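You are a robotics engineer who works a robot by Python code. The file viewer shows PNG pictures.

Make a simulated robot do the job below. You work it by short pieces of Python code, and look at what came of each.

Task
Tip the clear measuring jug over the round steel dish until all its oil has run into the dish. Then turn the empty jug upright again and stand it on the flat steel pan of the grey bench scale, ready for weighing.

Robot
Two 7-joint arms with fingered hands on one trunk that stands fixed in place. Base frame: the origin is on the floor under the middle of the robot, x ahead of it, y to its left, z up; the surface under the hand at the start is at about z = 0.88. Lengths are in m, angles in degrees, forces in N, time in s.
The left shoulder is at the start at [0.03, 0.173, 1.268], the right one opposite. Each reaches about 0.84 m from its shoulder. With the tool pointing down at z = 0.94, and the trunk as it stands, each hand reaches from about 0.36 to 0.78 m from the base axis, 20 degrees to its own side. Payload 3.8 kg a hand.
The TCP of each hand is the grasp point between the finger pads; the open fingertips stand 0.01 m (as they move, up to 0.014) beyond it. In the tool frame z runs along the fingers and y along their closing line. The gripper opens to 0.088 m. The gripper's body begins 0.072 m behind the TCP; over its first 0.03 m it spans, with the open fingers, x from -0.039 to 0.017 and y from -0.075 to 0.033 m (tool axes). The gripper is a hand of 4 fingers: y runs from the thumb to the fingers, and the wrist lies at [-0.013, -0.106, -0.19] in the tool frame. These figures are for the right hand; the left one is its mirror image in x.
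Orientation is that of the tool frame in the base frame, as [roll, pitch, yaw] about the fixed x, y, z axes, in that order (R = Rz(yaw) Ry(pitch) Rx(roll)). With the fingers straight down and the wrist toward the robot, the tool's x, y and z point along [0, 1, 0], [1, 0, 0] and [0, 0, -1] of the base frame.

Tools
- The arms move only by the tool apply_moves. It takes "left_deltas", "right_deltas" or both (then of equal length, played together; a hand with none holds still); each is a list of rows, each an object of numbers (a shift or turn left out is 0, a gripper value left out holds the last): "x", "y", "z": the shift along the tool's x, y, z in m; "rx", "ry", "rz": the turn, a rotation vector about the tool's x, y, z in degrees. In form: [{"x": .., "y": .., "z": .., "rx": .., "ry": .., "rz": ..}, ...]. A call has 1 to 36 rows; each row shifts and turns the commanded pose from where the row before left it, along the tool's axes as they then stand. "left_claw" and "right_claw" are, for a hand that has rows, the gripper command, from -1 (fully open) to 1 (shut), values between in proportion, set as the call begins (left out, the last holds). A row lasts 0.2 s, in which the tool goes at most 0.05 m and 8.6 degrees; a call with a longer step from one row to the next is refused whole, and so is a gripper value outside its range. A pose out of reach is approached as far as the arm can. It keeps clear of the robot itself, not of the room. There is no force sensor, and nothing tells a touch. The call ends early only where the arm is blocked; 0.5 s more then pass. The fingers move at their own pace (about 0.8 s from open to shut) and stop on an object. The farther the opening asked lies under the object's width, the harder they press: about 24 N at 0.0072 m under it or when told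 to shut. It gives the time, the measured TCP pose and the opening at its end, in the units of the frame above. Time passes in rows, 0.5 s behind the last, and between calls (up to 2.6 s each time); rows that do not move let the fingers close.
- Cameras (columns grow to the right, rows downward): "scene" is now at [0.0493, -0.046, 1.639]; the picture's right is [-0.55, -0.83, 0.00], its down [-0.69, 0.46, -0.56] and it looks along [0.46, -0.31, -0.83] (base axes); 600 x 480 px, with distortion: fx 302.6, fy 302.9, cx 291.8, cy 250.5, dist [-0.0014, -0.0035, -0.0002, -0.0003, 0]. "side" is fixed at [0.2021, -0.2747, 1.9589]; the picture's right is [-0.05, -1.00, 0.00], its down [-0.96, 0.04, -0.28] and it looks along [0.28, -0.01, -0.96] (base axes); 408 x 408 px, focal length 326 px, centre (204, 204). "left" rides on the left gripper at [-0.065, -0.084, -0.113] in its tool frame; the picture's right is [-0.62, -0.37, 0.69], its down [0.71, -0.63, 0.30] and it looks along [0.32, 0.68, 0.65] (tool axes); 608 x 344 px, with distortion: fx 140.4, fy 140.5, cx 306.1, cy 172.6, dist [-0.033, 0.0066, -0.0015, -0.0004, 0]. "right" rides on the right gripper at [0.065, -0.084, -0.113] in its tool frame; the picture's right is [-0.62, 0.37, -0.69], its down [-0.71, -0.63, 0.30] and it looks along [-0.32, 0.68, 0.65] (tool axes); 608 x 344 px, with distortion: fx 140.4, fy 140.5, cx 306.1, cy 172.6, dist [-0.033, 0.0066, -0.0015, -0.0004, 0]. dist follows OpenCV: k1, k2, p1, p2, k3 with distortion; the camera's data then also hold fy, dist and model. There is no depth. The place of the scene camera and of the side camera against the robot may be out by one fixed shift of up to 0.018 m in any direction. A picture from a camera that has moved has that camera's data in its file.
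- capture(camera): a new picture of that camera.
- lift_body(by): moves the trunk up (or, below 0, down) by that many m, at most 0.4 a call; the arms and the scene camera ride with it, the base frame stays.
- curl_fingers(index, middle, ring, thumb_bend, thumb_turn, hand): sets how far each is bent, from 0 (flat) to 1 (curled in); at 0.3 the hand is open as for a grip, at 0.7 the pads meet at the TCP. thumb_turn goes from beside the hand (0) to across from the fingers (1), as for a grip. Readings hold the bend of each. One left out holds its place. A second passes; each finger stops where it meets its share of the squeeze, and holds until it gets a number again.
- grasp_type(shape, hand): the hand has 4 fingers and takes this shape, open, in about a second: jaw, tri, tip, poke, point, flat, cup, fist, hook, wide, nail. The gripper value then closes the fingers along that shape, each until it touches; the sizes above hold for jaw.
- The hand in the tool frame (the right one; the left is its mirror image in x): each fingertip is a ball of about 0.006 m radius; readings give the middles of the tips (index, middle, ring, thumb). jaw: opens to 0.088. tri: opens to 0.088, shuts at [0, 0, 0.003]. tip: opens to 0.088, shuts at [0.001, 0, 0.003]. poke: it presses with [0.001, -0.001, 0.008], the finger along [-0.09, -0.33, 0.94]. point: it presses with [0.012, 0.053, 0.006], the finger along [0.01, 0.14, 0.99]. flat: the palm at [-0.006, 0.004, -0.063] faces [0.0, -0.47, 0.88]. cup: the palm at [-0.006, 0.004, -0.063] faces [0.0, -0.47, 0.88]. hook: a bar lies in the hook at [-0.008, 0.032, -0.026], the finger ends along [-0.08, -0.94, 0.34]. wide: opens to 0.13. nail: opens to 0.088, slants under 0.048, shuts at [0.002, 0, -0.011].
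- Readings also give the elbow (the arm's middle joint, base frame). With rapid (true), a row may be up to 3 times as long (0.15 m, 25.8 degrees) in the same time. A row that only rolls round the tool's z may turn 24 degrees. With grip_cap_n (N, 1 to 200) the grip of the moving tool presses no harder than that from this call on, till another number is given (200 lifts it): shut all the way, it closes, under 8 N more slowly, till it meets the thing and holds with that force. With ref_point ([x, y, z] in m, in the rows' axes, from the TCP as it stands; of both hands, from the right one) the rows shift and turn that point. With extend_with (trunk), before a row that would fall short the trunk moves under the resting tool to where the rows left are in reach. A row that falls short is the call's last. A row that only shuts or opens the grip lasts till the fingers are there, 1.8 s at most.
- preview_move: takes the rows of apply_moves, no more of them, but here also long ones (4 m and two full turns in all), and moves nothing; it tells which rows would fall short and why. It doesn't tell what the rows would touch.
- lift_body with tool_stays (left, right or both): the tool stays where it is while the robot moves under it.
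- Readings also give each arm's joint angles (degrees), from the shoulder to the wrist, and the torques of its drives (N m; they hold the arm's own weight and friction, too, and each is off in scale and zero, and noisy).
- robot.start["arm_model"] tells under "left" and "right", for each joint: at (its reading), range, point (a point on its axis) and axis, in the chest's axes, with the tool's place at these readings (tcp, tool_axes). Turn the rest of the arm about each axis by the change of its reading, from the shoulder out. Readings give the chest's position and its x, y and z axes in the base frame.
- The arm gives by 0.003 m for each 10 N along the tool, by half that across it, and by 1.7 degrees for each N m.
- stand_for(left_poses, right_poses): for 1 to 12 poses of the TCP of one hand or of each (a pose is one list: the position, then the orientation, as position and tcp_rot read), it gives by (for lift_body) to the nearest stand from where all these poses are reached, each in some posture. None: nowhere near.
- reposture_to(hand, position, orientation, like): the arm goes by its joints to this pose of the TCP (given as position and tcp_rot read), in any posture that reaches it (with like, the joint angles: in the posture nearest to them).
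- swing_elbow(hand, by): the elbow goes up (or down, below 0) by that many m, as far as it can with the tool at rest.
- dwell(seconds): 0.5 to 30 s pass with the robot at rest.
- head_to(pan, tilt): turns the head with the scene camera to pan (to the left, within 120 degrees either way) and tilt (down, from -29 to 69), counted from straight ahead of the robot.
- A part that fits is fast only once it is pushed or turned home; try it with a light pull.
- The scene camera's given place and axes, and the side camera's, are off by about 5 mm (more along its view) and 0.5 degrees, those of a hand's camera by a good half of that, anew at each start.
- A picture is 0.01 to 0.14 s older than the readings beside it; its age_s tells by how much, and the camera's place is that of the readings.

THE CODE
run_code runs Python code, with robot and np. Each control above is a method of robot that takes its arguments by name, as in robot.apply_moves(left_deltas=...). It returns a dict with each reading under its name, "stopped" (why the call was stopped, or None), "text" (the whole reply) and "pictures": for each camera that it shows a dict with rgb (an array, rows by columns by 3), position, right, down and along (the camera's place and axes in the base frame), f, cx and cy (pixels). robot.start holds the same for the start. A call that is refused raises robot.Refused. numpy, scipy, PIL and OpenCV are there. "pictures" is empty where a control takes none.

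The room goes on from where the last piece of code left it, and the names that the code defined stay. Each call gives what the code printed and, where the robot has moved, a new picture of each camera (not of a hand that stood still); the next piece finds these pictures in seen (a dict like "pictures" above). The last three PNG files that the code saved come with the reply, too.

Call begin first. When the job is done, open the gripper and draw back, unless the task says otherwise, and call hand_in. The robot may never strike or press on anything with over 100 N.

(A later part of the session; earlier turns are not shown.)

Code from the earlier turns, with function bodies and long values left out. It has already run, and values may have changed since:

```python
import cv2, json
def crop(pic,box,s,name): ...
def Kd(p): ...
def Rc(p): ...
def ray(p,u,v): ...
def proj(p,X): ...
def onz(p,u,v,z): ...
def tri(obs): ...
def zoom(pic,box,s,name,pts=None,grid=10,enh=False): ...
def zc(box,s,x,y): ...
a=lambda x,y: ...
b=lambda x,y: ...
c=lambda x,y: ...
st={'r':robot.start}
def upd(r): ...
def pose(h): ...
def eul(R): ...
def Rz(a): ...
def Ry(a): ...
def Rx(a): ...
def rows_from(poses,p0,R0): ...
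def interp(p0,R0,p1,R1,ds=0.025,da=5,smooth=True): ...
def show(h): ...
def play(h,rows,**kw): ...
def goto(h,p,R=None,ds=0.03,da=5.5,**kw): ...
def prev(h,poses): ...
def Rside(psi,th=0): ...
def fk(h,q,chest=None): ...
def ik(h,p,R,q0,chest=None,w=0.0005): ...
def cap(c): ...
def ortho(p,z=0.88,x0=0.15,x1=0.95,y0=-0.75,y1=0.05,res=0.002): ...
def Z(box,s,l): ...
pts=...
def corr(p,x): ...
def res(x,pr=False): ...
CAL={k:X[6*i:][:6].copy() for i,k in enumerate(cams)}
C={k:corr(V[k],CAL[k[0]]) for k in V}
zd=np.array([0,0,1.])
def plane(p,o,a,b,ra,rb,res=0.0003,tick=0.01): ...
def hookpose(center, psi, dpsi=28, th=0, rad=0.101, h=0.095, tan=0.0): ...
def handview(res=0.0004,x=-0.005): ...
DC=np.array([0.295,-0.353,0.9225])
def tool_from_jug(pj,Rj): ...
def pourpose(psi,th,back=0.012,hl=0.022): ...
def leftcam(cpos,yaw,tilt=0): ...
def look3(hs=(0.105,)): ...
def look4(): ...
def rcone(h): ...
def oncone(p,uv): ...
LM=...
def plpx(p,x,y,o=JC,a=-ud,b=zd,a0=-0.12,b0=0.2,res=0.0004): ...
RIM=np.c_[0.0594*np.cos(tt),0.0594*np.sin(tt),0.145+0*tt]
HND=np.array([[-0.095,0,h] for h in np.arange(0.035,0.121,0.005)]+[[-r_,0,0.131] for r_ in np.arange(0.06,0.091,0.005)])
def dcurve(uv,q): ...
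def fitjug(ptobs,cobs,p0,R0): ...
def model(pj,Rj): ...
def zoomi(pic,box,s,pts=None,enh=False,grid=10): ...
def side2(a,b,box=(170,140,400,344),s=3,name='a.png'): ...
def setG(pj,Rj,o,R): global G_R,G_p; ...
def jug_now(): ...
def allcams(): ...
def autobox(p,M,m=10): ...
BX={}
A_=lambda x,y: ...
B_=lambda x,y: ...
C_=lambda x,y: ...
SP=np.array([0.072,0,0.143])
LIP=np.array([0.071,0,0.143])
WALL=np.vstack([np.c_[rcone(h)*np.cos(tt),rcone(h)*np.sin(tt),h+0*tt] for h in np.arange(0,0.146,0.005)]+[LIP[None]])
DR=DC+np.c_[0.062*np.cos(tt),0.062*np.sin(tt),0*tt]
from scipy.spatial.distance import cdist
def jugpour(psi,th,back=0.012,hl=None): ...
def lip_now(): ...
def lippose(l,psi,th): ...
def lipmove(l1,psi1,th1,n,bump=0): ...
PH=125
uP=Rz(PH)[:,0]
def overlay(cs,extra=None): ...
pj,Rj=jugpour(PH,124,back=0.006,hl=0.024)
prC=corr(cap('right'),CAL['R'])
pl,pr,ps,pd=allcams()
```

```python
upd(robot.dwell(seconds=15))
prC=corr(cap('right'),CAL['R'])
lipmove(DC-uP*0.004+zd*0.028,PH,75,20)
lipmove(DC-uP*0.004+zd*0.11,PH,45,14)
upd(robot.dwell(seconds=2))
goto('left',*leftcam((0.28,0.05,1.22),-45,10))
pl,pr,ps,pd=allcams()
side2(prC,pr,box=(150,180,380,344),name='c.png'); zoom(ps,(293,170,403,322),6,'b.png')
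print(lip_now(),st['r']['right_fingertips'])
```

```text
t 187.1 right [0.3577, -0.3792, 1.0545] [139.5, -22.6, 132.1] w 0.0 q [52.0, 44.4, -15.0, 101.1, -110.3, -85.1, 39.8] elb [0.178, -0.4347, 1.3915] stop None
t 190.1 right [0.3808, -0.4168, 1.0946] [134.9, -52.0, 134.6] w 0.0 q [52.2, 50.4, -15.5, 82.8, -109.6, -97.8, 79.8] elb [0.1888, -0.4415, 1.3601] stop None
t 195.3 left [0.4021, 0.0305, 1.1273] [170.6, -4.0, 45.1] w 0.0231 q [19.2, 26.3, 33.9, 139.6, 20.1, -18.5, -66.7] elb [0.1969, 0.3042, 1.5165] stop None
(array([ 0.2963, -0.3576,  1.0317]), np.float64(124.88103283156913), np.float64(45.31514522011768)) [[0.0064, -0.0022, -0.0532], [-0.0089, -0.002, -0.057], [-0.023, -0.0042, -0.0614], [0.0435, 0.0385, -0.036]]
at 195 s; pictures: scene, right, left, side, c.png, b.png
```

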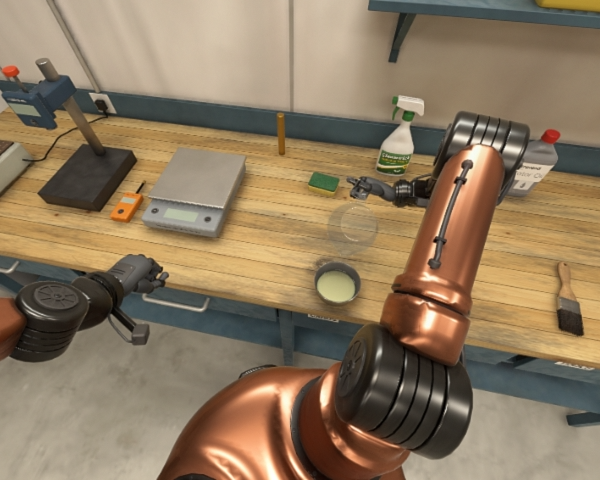

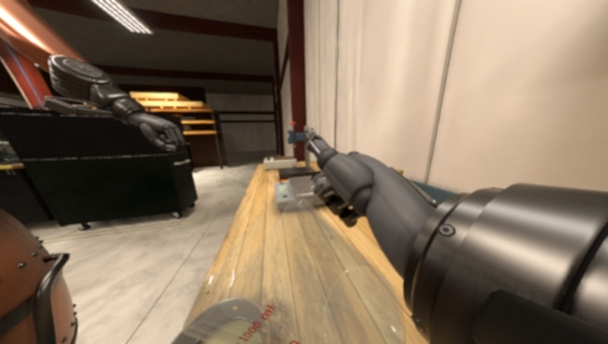

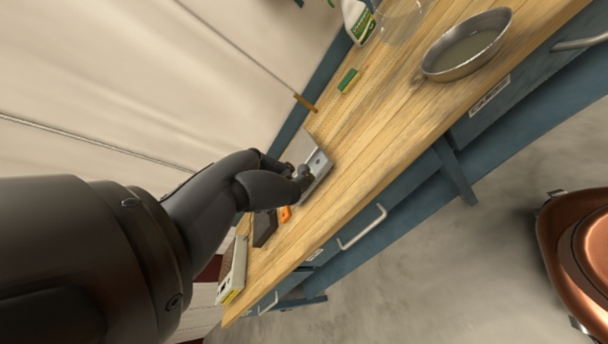

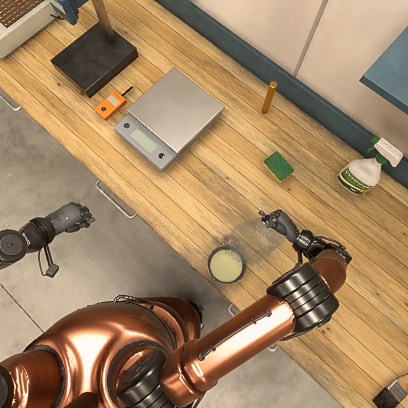

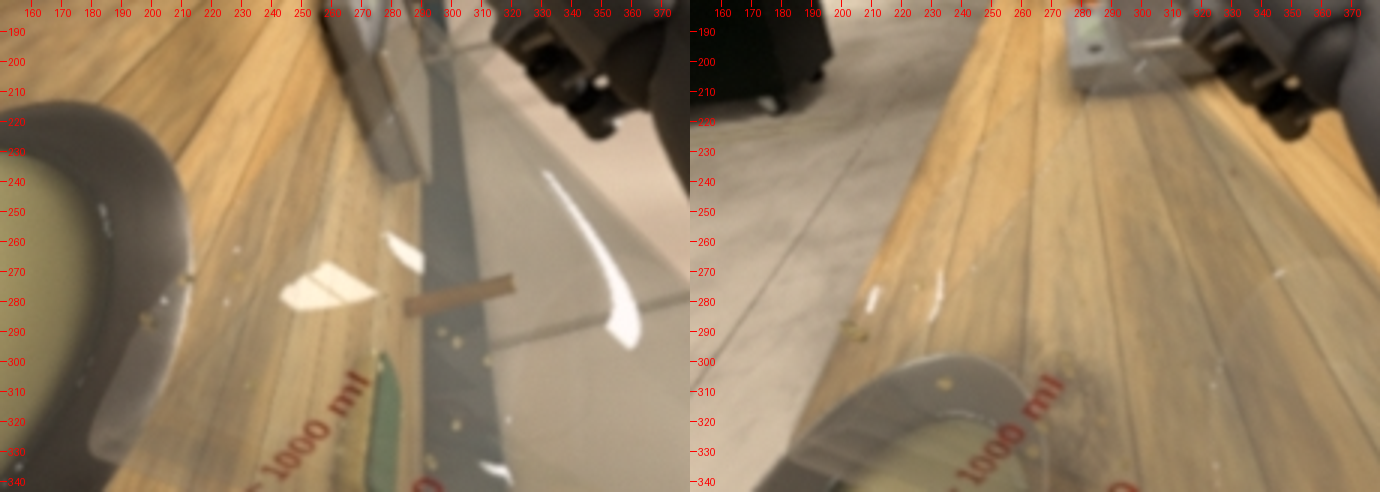

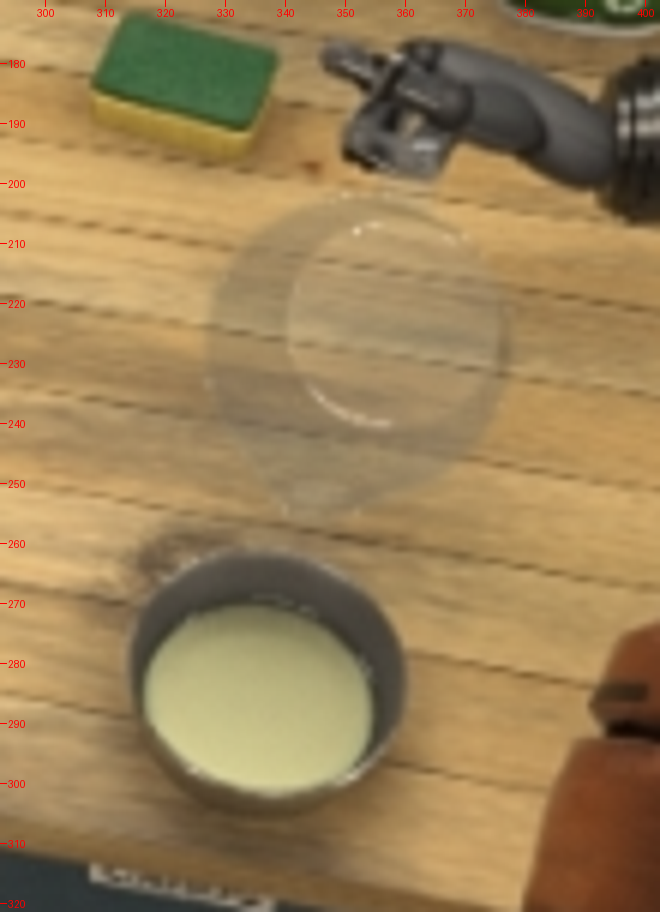

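```python
def basepose(b,psi): return tool_from_jug(np.array(b,float),Rz(psi))
lipmove(np.array([0.50,-0.33,1.02])+Rz(80)@LIP,80,0,30)
print(jug_now()[0],eul(jug_now()[1]),st['r']['right_fingertips'])
PC=np.array([0.832,-0.205,0.953])
for cz in (1.268,1.17,1.12):
  for psi in (50,60,70,80):
    q,e=ik('right',*basepose(PC,psi),[22,80,30,55,-10,-45,50],chest=[0,0,cz]); print('place',cz,psi,q.round(0),round(e,3),fk('right',q,[0,0,cz])[2][[3,5]].round(2).tolist())
print(robot.stand_for(right_poses=[list(basepose(PC,65)[0])+list(eul(basepose(PC,65)[1]))])['text'])
```

```text
t 201.4 right [0.5268, -0.3782, 1.1379] [1.1, -80.1, -139.3] w 0.0 q [47.3, 49.1, 2.3, 108.9, -53.5, -81.2, 92.2] elb [0.2132, -0.4217, 1.3747] stop None
[ 0.4997 -0.3305  1.0193] [ 0.006  -0.0151 79.8446] [[0.0064, -0.0022, -0.0532], [-0.0089, -0.002, -0.057], [-0.0229, -0.0037, -0.062], [0.0435, 0.0385, -0.036]]
place 1.268 50 [ 13. 103.  32.  13.  -9. -37.  53.] 0.146 [[0.33, -0.19, 1.16], [0.61, -0.2, 1.05]]
place 1.268 60 [ 15. 101.  26.  13. -18. -29.  66.] 0.178 [[0.33, -0.2, 1.16], [0.61, -0.23, 1.06]]
place 1.268 70 [ 16.  99.  18.  13. -28. -24.  83.] 0.255 [[0.33, -0.21, 1.16], [0.62, -0.25, 1.07]]
place 1.268 80 [ 17.  98.  19.  13. -45. -20.  98.] 0.362 [[0.33, -0.22, 1.17], [0.62, -0.27, 1.08]]
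place 1.17 50 [ 15.  90.  33.  31.  -4. -47.  46.] 0.0 [[0.35, -0.22, 1.12], [0.63, -0.19, 1.03]]
place 1.17 60 [ 16.  90.  29.  26. -17. -36.  61.] 0.0 [[0.34, -0.23, 1.12], [0.63, -0.23, 1.03]]
place 1.17 70 [ 14.  93.  19.  13. -34. -24.  90.] 0.054 [[0.34, -0.22, 1.1], [0.63, -0.26, 1.03]]
place 1.17 80 [ 15.  91.  13.  13. -51. -21. 112.] 0.176 [[0.34, -0.23, 1.11], [0.63, -0.28, 1.05]]
place 1.12 50 [ 16.  82.  34.  40.   0. -50.  42.] 0.0 [[0.35, -0.24, 1.11], [0.63, -0.19, 1.03]]
place 1.12 60 [ 17.  81.  32.  37. -11. -38.  54.] 0.0 [[0.34, -0.25, 1.11], [0.63, -0.23, 1.03]]
place 1.12 70 [ 16.  86.  26.  22. -35. -25.  83.] 0.0 [[0.35, -0.24, 1.09], [0.64, -0.26, 1.03]]
place 1.12 80 [ 13.  87.  10.  13. -54. -20. 119.] 0.116 [[0.35, -0.23, 1.08], [0.64, -0.28, 1.04]]
by: None
at 201 s; pictures: scene, right, side
```

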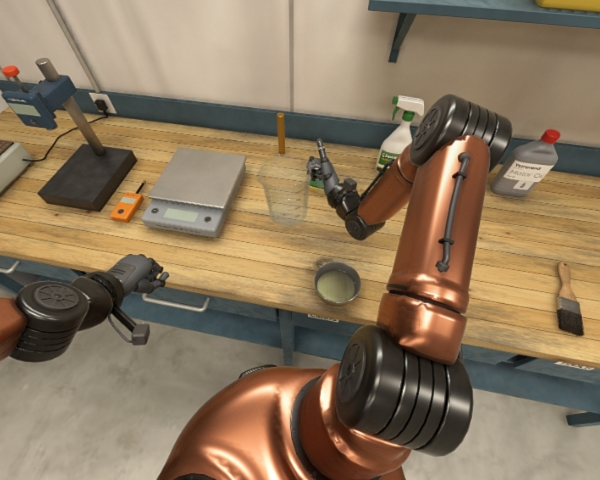

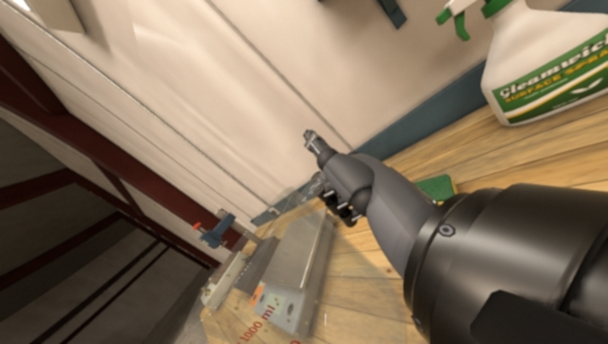

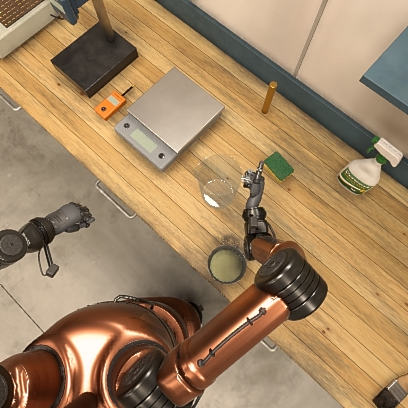

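```python
r=upd(robot.lift_body(by=-0.14,tool_stays='right')); show('right'); show('left'); print(r['chest position'])
PC=np.array([0.812,-0.205,0.953]); PS=48
way=[basepose((0.62,-0.27,1.02),62),basepose((0.74,-0.22,1.01),PS),basepose(PC+zd*0.04,PS),basepose(PC,PS),basepose(PC-zd*0.01,PS)]
prev('right',way)
q=r['right_joint angles']
for p_,R_ in way:
    q,e=ik('right',p_,R_,q); print(q.round(0),round(e,3),fk('right',q)[2][[3,5]].round(2).tolist())
```

```text
t 204.1 right [0.5275, -0.3772, 1.1387] [-1.2, -79.9, -137.1] w 0.0 q [45.0, 27.0, 5.5, 117.6, -50.8, -70.4, 101.2] elb [0.156, -0.383, 1.3427] stop None
t 204.1 left [0.4026, 0.0296, 0.9889] [170.6, -4.1, 45.0] w 0.0231 q [19.2, 27.0, 33.8, 139.6, 19.7, -19.0, -66.8] elb [0.1988, 0.3022, 1.3762] stop None
[-0.0, -0.0003, 1.1307]
every row is in reach
right fingertips at the last pose, as now bent (base frame): [[0.757, -0.267, 1.058], [0.755, -0.267, 1.042], [0.752, -0.266, 1.028], [0.774, -0.305, 1.098]]
[ 27.  37.  10. 111. -11. -69.  76.] 0.0 [[0.23, -0.34, 1.32], [0.42, -0.3, 1.09]]
[ 14.  55.  14.  83.  14. -68.  56.] 0.0 [[0.31, -0.28, 1.26], [0.54, -0.2, 1.08]]
[  9.  70.  14.  55.  16. -56.  50.] 0.0 [[0.34, -0.24, 1.19], [0.61, -0.19, 1.07]]
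[ 10.  75.  13.  51.  14. -57.  53.] 0.0 [[0.35, -0.24, 1.16], [0.61, -0.19, 1.03]]
[ 10.  76.  13.  50.  14. -57.  53.] 0.0 [[0.35, -0.24, 1.15], [0.61, -0.19, 1.02]]
at 204 s; pictures: scene, left, side
```

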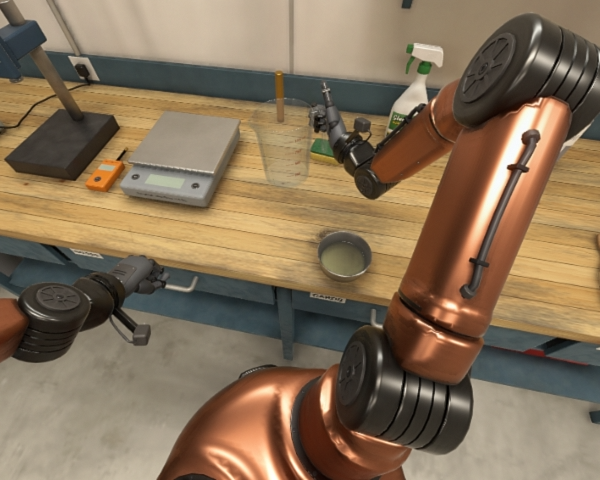

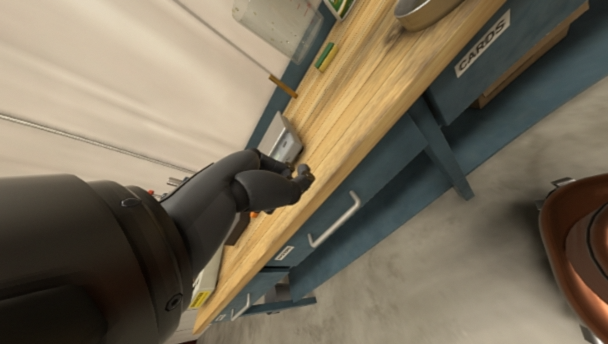

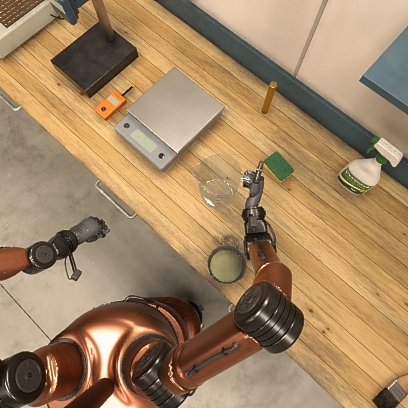

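```python
p0,R0=pose('right'); ps_=interp(p0,R0,*way[1],ds=0.02,da=3); play('right',rows_from(ps_,p0,R0))
goto('right',*way[2],ds=0.015)
p_,R_=leftcam((0.53,0.06,1.07),-50,20); print(p_)
goto('left',p_+zd*0.03,R_); goto('left',p_,R_)
print(jug_now()[0],eul(jug_now()[1]))
pl,pr,ps,pd=allcams()
PAN=np.array([[0.6659,-0.2069,0.954],[0.8405,-0.0354,0.952],[0.8347,-0.3753,0.954]])
def overlay(cs,extra=None,m=12):
    M=np.vstack([model(*jug_now())]+([extra] if extra is not None else []))
    for nm,p in zip('abc',cs):
        BX[nm]=autobox(p,M,m); s_=int(1000/max(BX[nm][2]-BX[nm][0],BX[nm][3]-BX[nm][1])); print(nm,BX[nm],s_); zoom(p,BX[nm],s_,nm+'.png',pts=M,enh=True)
overlay([pl,ps,pd],PAN)
```

```text
t 208.4 right [0.7367, -0.2747, 1.1282] [0.8, -80.2, -170.7] w 0.0 q [13.9, 54.7, 14.0, 83.7, 14.1, -68.4, 55.6] elb [0.3081, -0.2872, 1.2591] stop None
t 210.4 right [0.8103, -0.2604, 1.1098] [1.5, -80.2, -171.7] w 0.0 q [9.6, 69.9, 13.8, 54.8, 16.5, -56.4, 49.5] elb [0.3419, -0.2399, 1.1887] stop None
[0.6632 0.0237 0.9992]
t 214.4 left [0.6621, 0.0249, 1.0275] [162.0, -8.5, 41.6] w 0.0231 q [6.2, 50.1, 19.0, 79.4, 18.3, 13.0, -75.6] elb [0.298, 0.2525, 1.2919] stop None
t 215.4 left [0.6642, 0.024, 0.999] [161.9, -8.1, 41.1] w 0.0231 q [8.9, 53.5, 21.9, 79.1, 17.4, 11.3, -78.0] elb [0.3075, 0.2607, 1.2721] stop None
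[ 0.8124 -0.2057  0.9912] [ 0.0165  0.1056 47.8387]
a (228, 41, 370, 201) 6
b (115, 51, 251, 184) 7
c (114, 51, 235, 164) 8
at 215 s; pictures: scene, right, left, side, a.png, b.png, c.png
```

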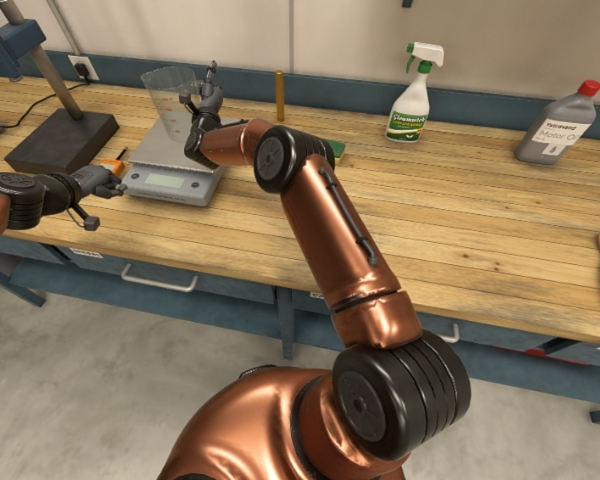

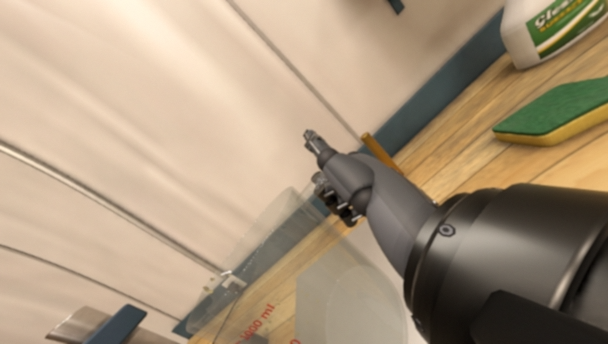

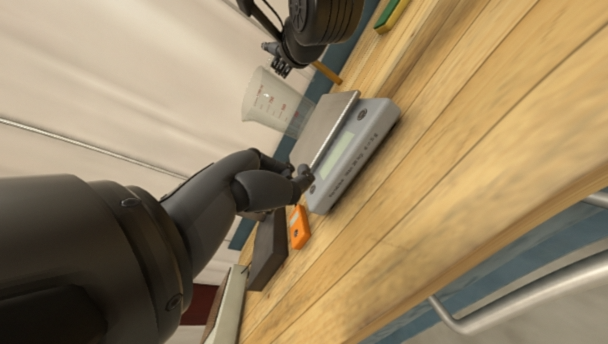

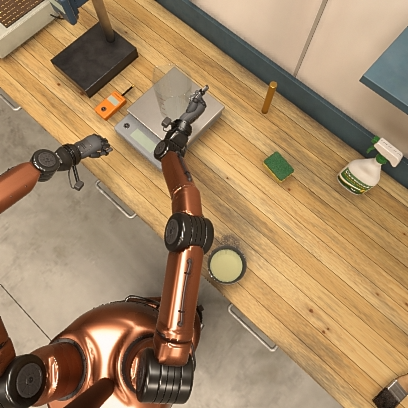

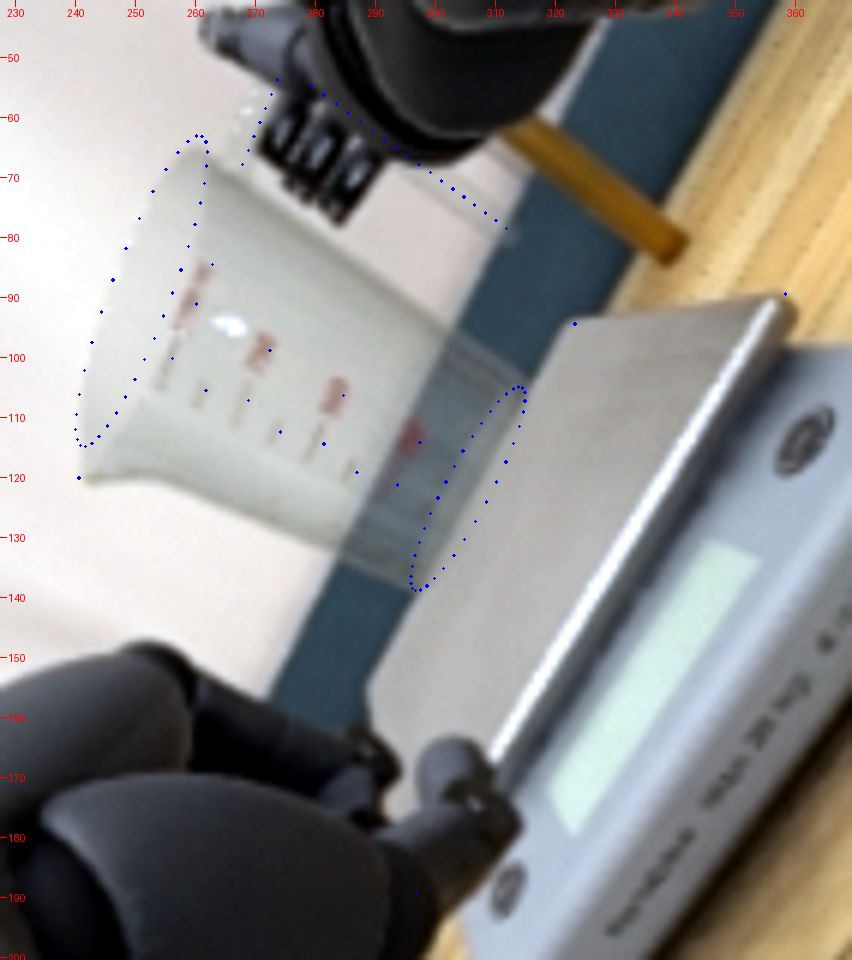

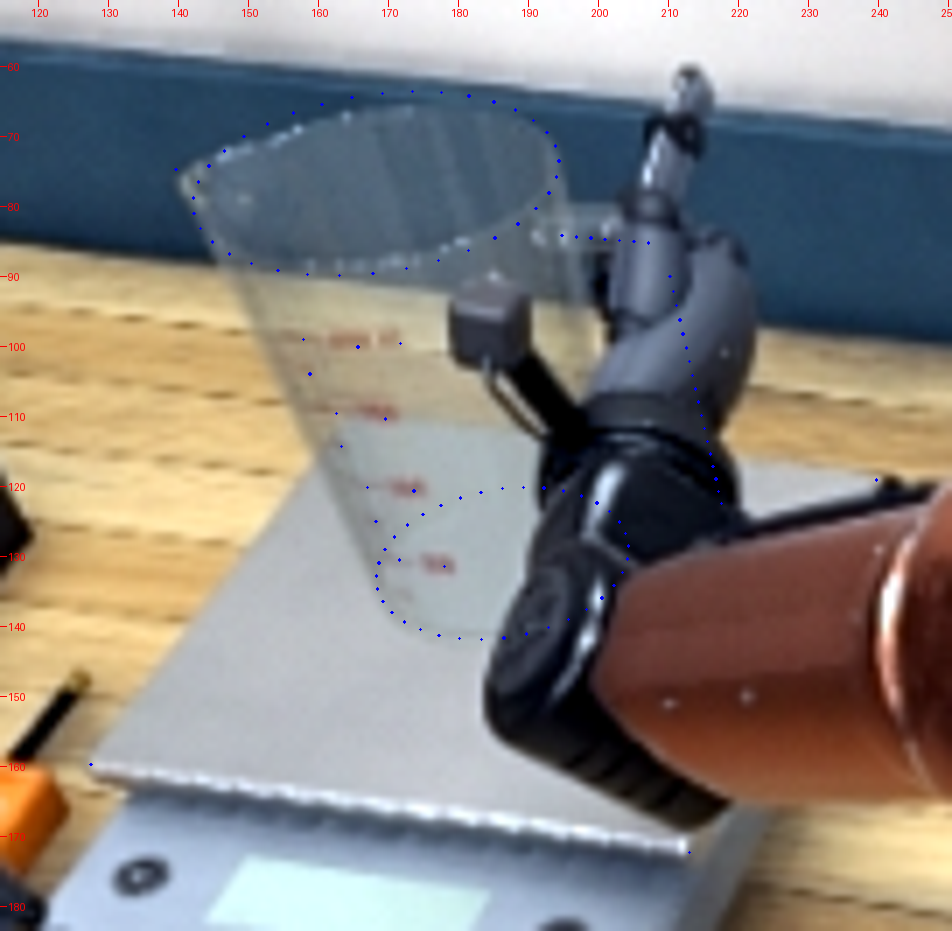

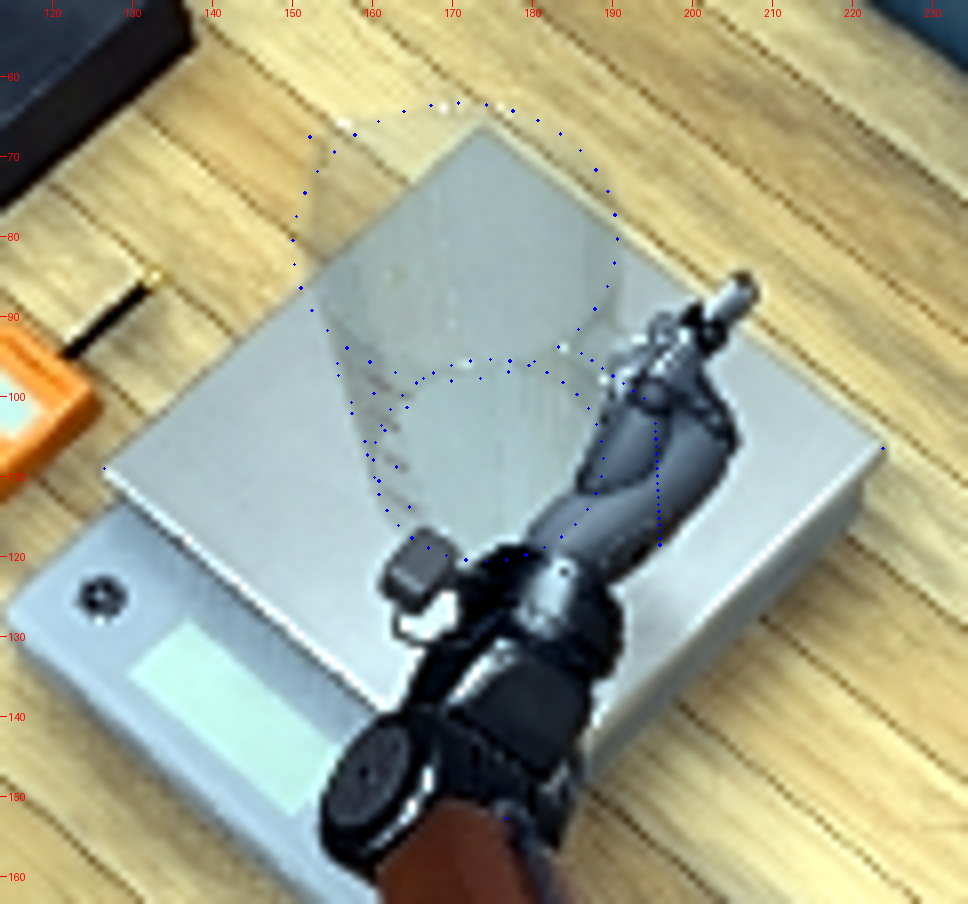

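```python
A_=lambda x,y:zc(BX['a'],6,x,y); B_=lambda x,y:zc(BX['b'],7,x,y); C_=lambda x,y:zc(BX['c'],8,x,y)
po=[(pl,LM[k],A_(*v)) for k,v in {'1000':(189,303),'ml':(204,271),'750':(261,353),'500':(333,397),'250':(411,441),'t875':(200,396),'t625':(275,433),'t375':(349,471)}.items()]
po+=[(ps,LM[k],B_(*v)) for k,v in {'1000':(348,342),'ml':(390,338),'750':(379,412),'500':(408,487),'250':(438,565)}.items()]
po+=[(ps,SP,B_(180,180))]
co=[(pd,RIM,[C_(*v) for v in [(444,107),(500,106),(563,348),(467,364)]]),(ps,RIM,[B_(*v) for v in [(347,118),(410,110),(405,262),(462,242),(330,267)]])]
pj,Rj=jug_now()
for i in range(2): pj,Rj=fitjug(po,co,pj,Rj)
print(pj,eul(Rj))
print('pan',tri([(pl,*A_(778,297)),(ps,*B_(688,846)),(C['D0'],*pts['panFR']['D0'])]),tri([(pl,*A_(565,320)),(C['S0'],*pts['panBR']['S0']),(C['D0'],*pts['panBR']['D0'])]))
setG(pj,Rj,*pose('right'))
goto('right',*basepose((PC[0],PC[1],0.972),PS),ds=0.006,da=1)
prD=corr(cap('right'),CAL['R'])
print(jug_now()[0],st['r']['right_joint torques'])
```

```text
[-0.2  0.8 -0.  -0.5  0.2 -0.1  0.7 -0.1  1.   0.1 -0.  -0.3 -0.   0.2  0.7  0.5  0.3 -0.5  0.3 -0.4 -0.2  0.4 -0.3  0.5 -0.3  0.8  0.1 -0.8  0.1
  0.7  1.2 -0.6 -0.4 -0.3  0.8  0.   0.5]
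[-0.2  0.8 -0.  -0.5  0.2 -0.1  0.7 -0.1  1.   0.1 -0.  -0.3 -0.   0.2  0.7  0.5  0.3 -0.5  0.3 -0.4 -0.2  0.4 -0.3  0.5 -0.3  0.8  0.1 -0.8  0.1
  0.7  1.2 -0.6 -0.4 -0.3  0.8  0.   0.5]
[ 0.8061 -0.2013  0.9894] [ 4.0954  1.3109 46.891 ]
pan (array([ 0.6674, -0.2071,  0.955 ]), [array([ 0.2, -0.3]), array([-0. ,  0.2]), array([-0. , -0.3])]) (array([ 0.8339, -0.3752,  0.9586]), [array([ 0.7, -0.3]), array([-0.1, -0.4]), array([-0.3, -0.3])])
t 217.4 right [0.8095, -0.2609, 1.0945] [13.4, -76.5, 178.0] w 0.0 q [10.2, 73.7, 12.2, 51.8, 10.1, -58.7, 55.1] elb [0.3445, -0.2368, 1.1671] stop None
[ 0.812  -0.2066  0.9718] [-7.33, -19.03, 2.82, -5.61, -0.55, -0.88, -0.07]
at 217 s; pictures: scene, right, side
```

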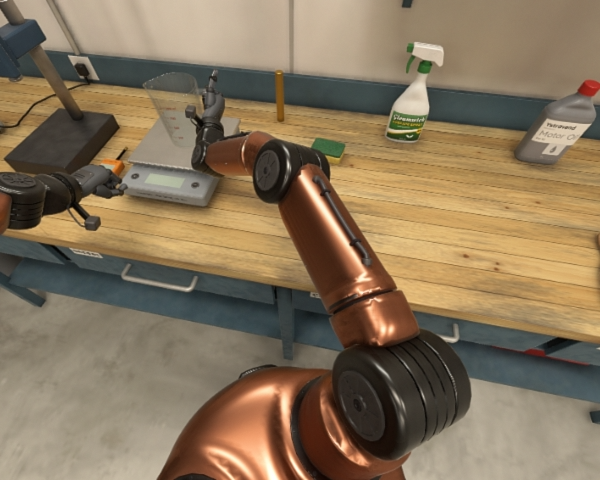

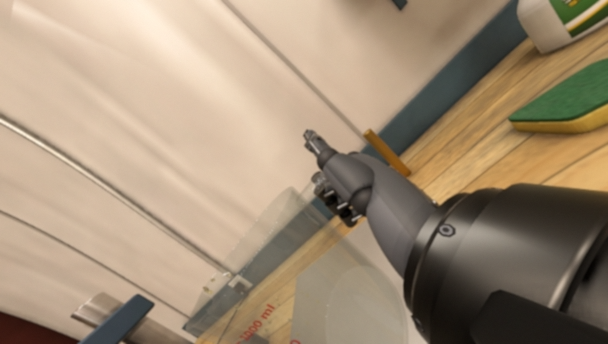

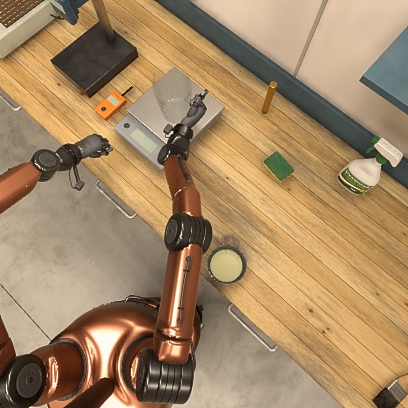

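```python
def redc(p,box=(235,295,290,344)):
    a=p['rgb'][box[1]:box[3],box[0]:box[2]].astype(float); w=np.clip(a[...,0]/(a[...,1]+1)-1.45,0,None)
    ys,xs=np.mgrid[box[1]:box[3],box[0]:box[2]]; return np.round([(w*xs).sum()/w.sum(),(w*ys).sum()/w.sum()],1)
def shift(a,b,box=(248,300,282,335)):
    f=lambda p:(p['rgb'][...,0].astype(np.float32)/(p['rgb'][...,1].astype(np.float32)+1))
    A=cv2.resize(f(a)[box[1]:box[3],box[0]:box[2]],None,fx=4,fy=4,interpolation=cv2.INTER_CUBIC)
    B=cv2.resize(f(b)[box[1]-8:box[3]+8,box[0]-8:box[2]+8],None,fx=4,fy=4,interpolation=cv2.INTER_CUBIC)
    m=cv2.matchTemplate(B,A,cv2.TM_CCOEFF_NORMED); _,v,_,l=cv2.minMaxLoc(m); return np.array(l)/4-8,round(v,2)
def down(d):
    p0,R0=pose('right'); r=upd(robot.apply_moves(right_deltas=rows_from([(p0-zd*d/2,R0),(p0-zd*d,R0)],p0,R0)+[{}]))
    p=cap('right'); s=shift(prD,p); print(jug_now()[0],r['right_joint torques'],s); return s[0]
for i in range(7):
    s=down(0.0025)
    if np.hypot(*s)>1.2: break
pl,pr,ps,pd=allcams(); overlay([pl,ps],PAN)
```

```text
[ 0.8128 -0.2055  0.9694] [-7.14, -18.59, 2.63, -5.59, -0.64, -0.83, -0.02] (array([ 0.  , -0.25]), 0.99)
[ 0.8122 -0.2058  0.9682] [-7.35, -18.61, 2.69, -5.56, -0.6, -0.83, -0.06] (array([ 0.  , -0.25]), 0.99)
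[ 0.8126 -0.2059  0.9666] [-7.43, -18.49, 2.71, -5.37, -0.58, -0.97, -0.05] (array([0., 0.]), 0.98)
[ 0.8117 -0.2044  0.9619] [-7.58, -19.07, 2.75, -5.28, -0.53, -0.94, -0.08] (array([0., 0.]), 0.97)
[ 0.8117 -0.2066  0.96  ] [-7.13, -19.32, 2.59, -5.61, -0.63, -0.8, -0.03] (array([ 0.  , -0.25]), 0.95)
[ 0.8097 -0.2058  0.9583] [-7.05, -18.23, 2.56, -5.87, -0.56, -0.75, -0.12] (array([-0.75, -1.  ]), 0.94)
a (241, 50, 370, 201) 6
b (115, 65, 251, 184) 7
at 222 s; pictures: scene, right, side, a.png, b.png
```

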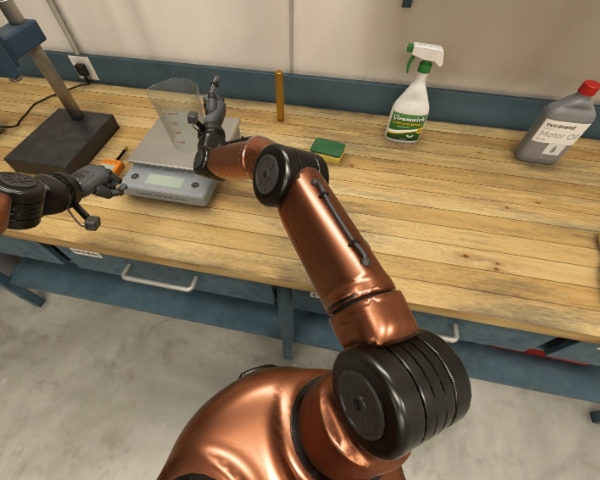

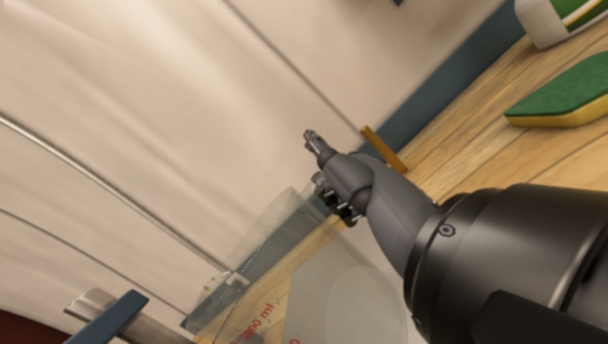

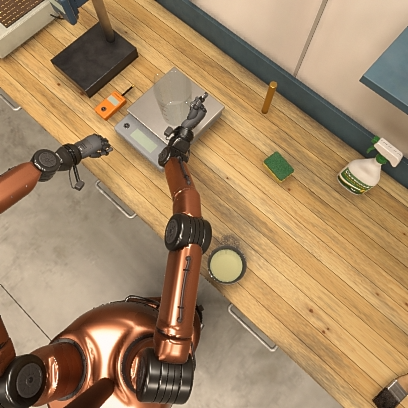

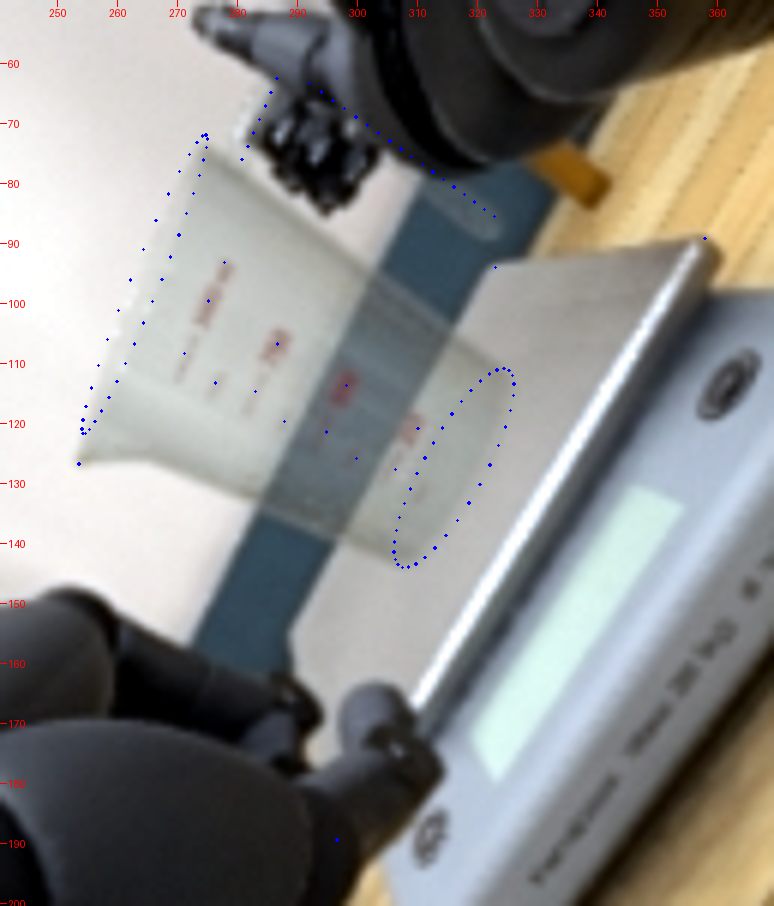

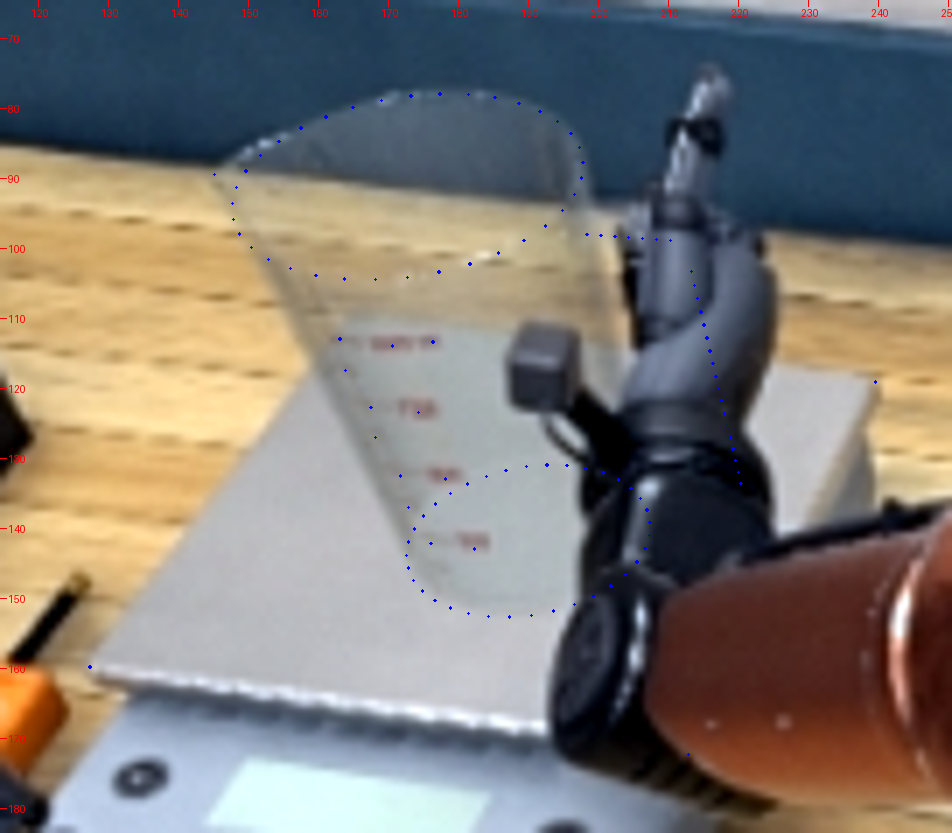

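```python
down(0.0015)
pjS,RjS=jug_now(); uS=Rz(PS)[:,0]; vS=Rz(PS)[:,1]
for g_ in (0.85,0.65):
    r=upd(robot.apply_moves(right_deltas=[{}]*4,right_claw=g_)); print(g_,r['right_fingertips'],shift(prD,cap('right')))
p0,R0=pose('right')
goto('right',p0-zd*0.005-uS*0.002,ds=0.002)
r=upd(robot.apply_moves(right_deltas=[{}]*4,right_claw=0.35)); print(r['right_fingertips'],shift(prD,cap('right')))
pl,pr,ps,pd=allcams(); M=model(pjS,RjS)
zoom(pl,(241,50,370,171),7,'a.png',pts=M,enh=True); side2(prD,pr,name='b.png')
```

```text
[ 0.8118 -0.2049  0.9579] [-6.77, -17.7, 2.59, -4.45, -0.49, -0.68, -0.16] (array([-2.  , -2.25]), 0.97)
0.85 [[0.006, 0.0026, -0.0412], [-0.0078, 0.0011, -0.0415], [-0.0234, -0.0019, -0.0434], [0.0417, 0.0392, -0.0354]] (array([-8., -5.]), 0.32)
0.65 [[0.0057, 0.0033, -0.0387], [-0.0077, 0.0029, -0.0373], [-0.0235, 0.0004, -0.0401], [0.0421, 0.0417, -0.0347]] (array([ 8., -8.]), 0.35)
t 226.6 right [0.8089, -0.2613, 1.0746] [12.3, -76.4, 179.1] w 0.0067 q [10.8, 76.0, 11.8, 50.6, 9.0, -59.5, 56.5] elb [0.3468, -0.2383, 1.1521] stop None
[[0.0061, 0.006, -0.034], [-0.0082, 0.0073, -0.0307], [-0.0234, 0.004, -0.0351], [0.0421, 0.0417, -0.0347]] (array([8., 8.]), 0.39)
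at 228 s; pictures: scene, right, side, a.png, b.png
```

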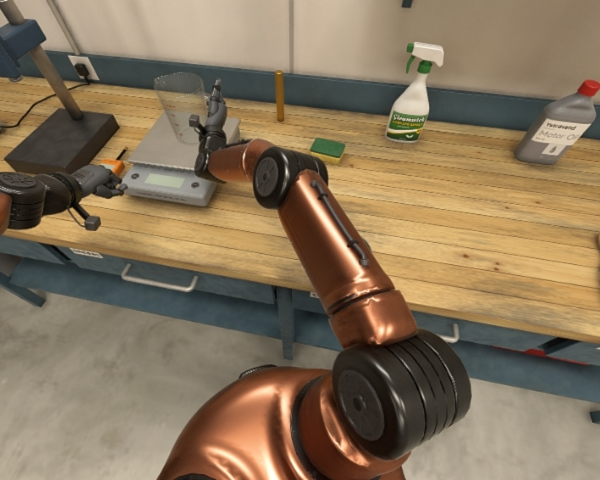

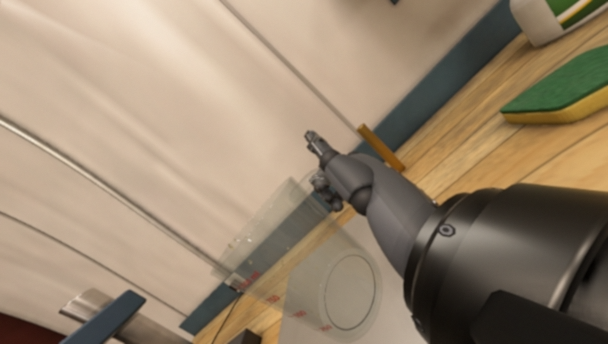

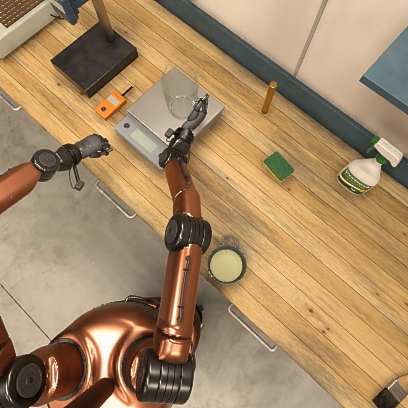

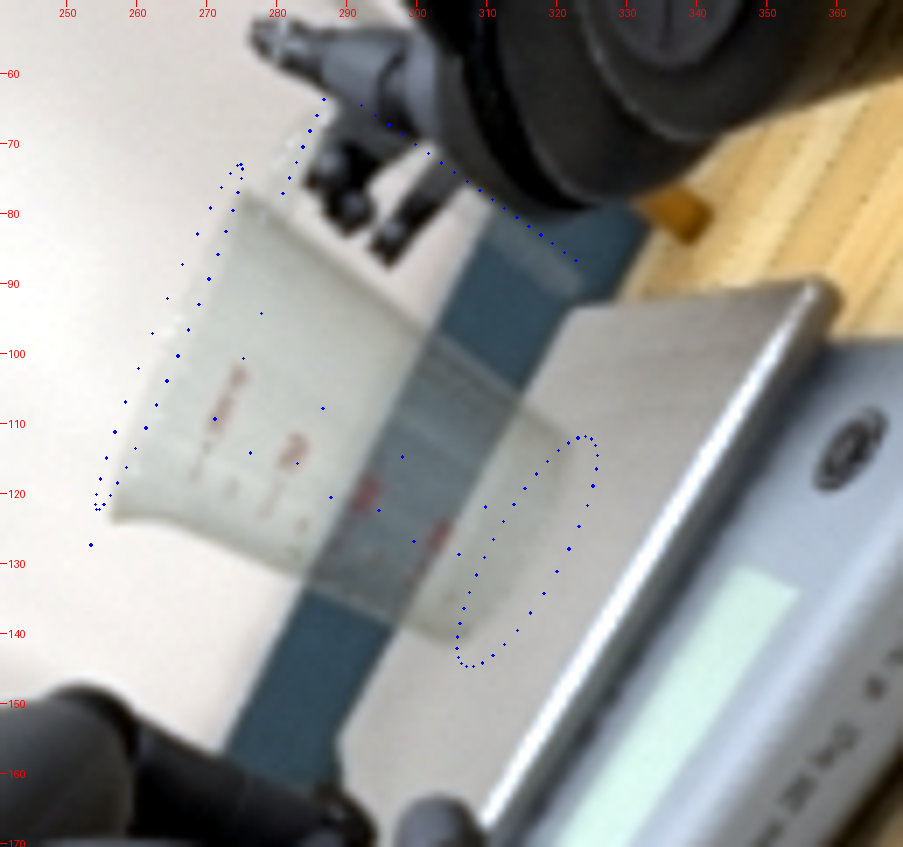

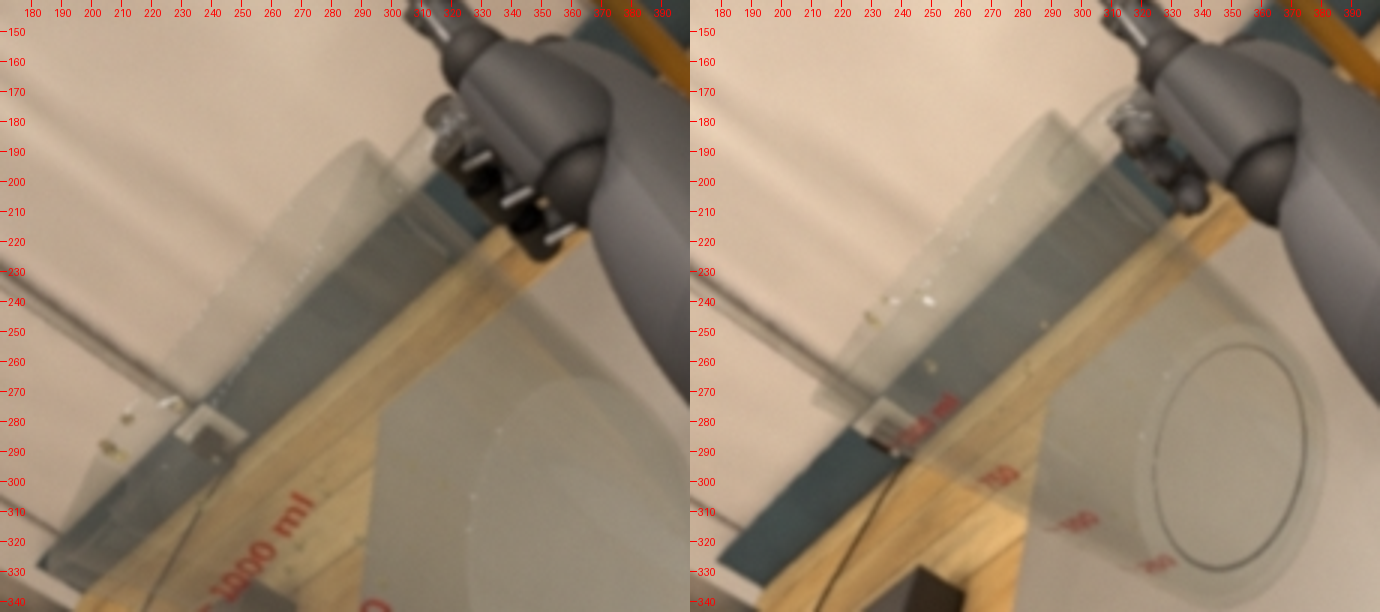

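```python
A_=lambda x,y:zc((241,50),7,x,y); R_2=lambda x,y:zc((170,140),3,x-690,y)
po=[(pl,LM[k],A_(*v)) for k,v in {'1000':(222,415),'ml':(238,379),'750':(293,453),'500':(366,495),'250':(439,537),'t875':(232,488),'t625':(302,525)}.items()]
po+=[(pl,SP,A_(108,518))]+[(pr,LM[k],R_2(*v)) for k,v in {'1000':(918,430),'ml':(946,405),'750':(1000,477),'500':(1079,522),'250':(1158,565)}.items()]
pj,Rj=pjS+[0.02,-0.01,0],Rz(30)
for i in range(2): pj,Rj=fitjug(po,[],pj,Rj)
print(pj,eul(Rj))
o,R=pose('right'); print((((pj+HND@Rj.T)-o)@R)[[0,10,17,18,24]], ((pj+Rj[:,2]*0.1)-o)@R)
M=model(pj,Rj)
zoom(pd,(140,50,225,140),10,'a.png',pts=M,enh=True); zoom(ps,(135,60,245,160),9,'b.png',pts=M,enh=True); zoom(pr,(190,120,400,344),4,'c.png',pts=M,enh=True)
```

```text
[ 2.  -0.5  2.3 -1.2  2.1  0.3  1.9  0.4  2.2  0.8  1.5  0.1  1.7  0.4  1.3 -0.3 -1.4  0.3  0.  -1.5 -0.9  0.5 -0.6 -0.2 -0.2 -0.4]
[ 2.  -0.5  2.3 -1.2  2.1  0.3  1.9  0.4  2.2  0.8  1.5  0.1  1.7  0.4  1.3 -0.3 -1.4  0.3  0.  -1.5 -0.9  0.5 -0.6 -0.2 -0.2 -0.4]
[ 0.8363 -0.2256  0.9548] [-0.5494 -1.7016 31.4809]
[[-0.0723 -0.0009 -0.0751]
 [-0.0234  0.0017 -0.0652]
 [ 0.0109  0.0035 -0.0582]
 [ 0.0157 -0.0081 -0.0237]
 [ 0.0208  0.0023 -0.0514]] [-0.0248 -0.0305  0.0255]
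at 228 s; pictures: a.png, b.png, c.png
```

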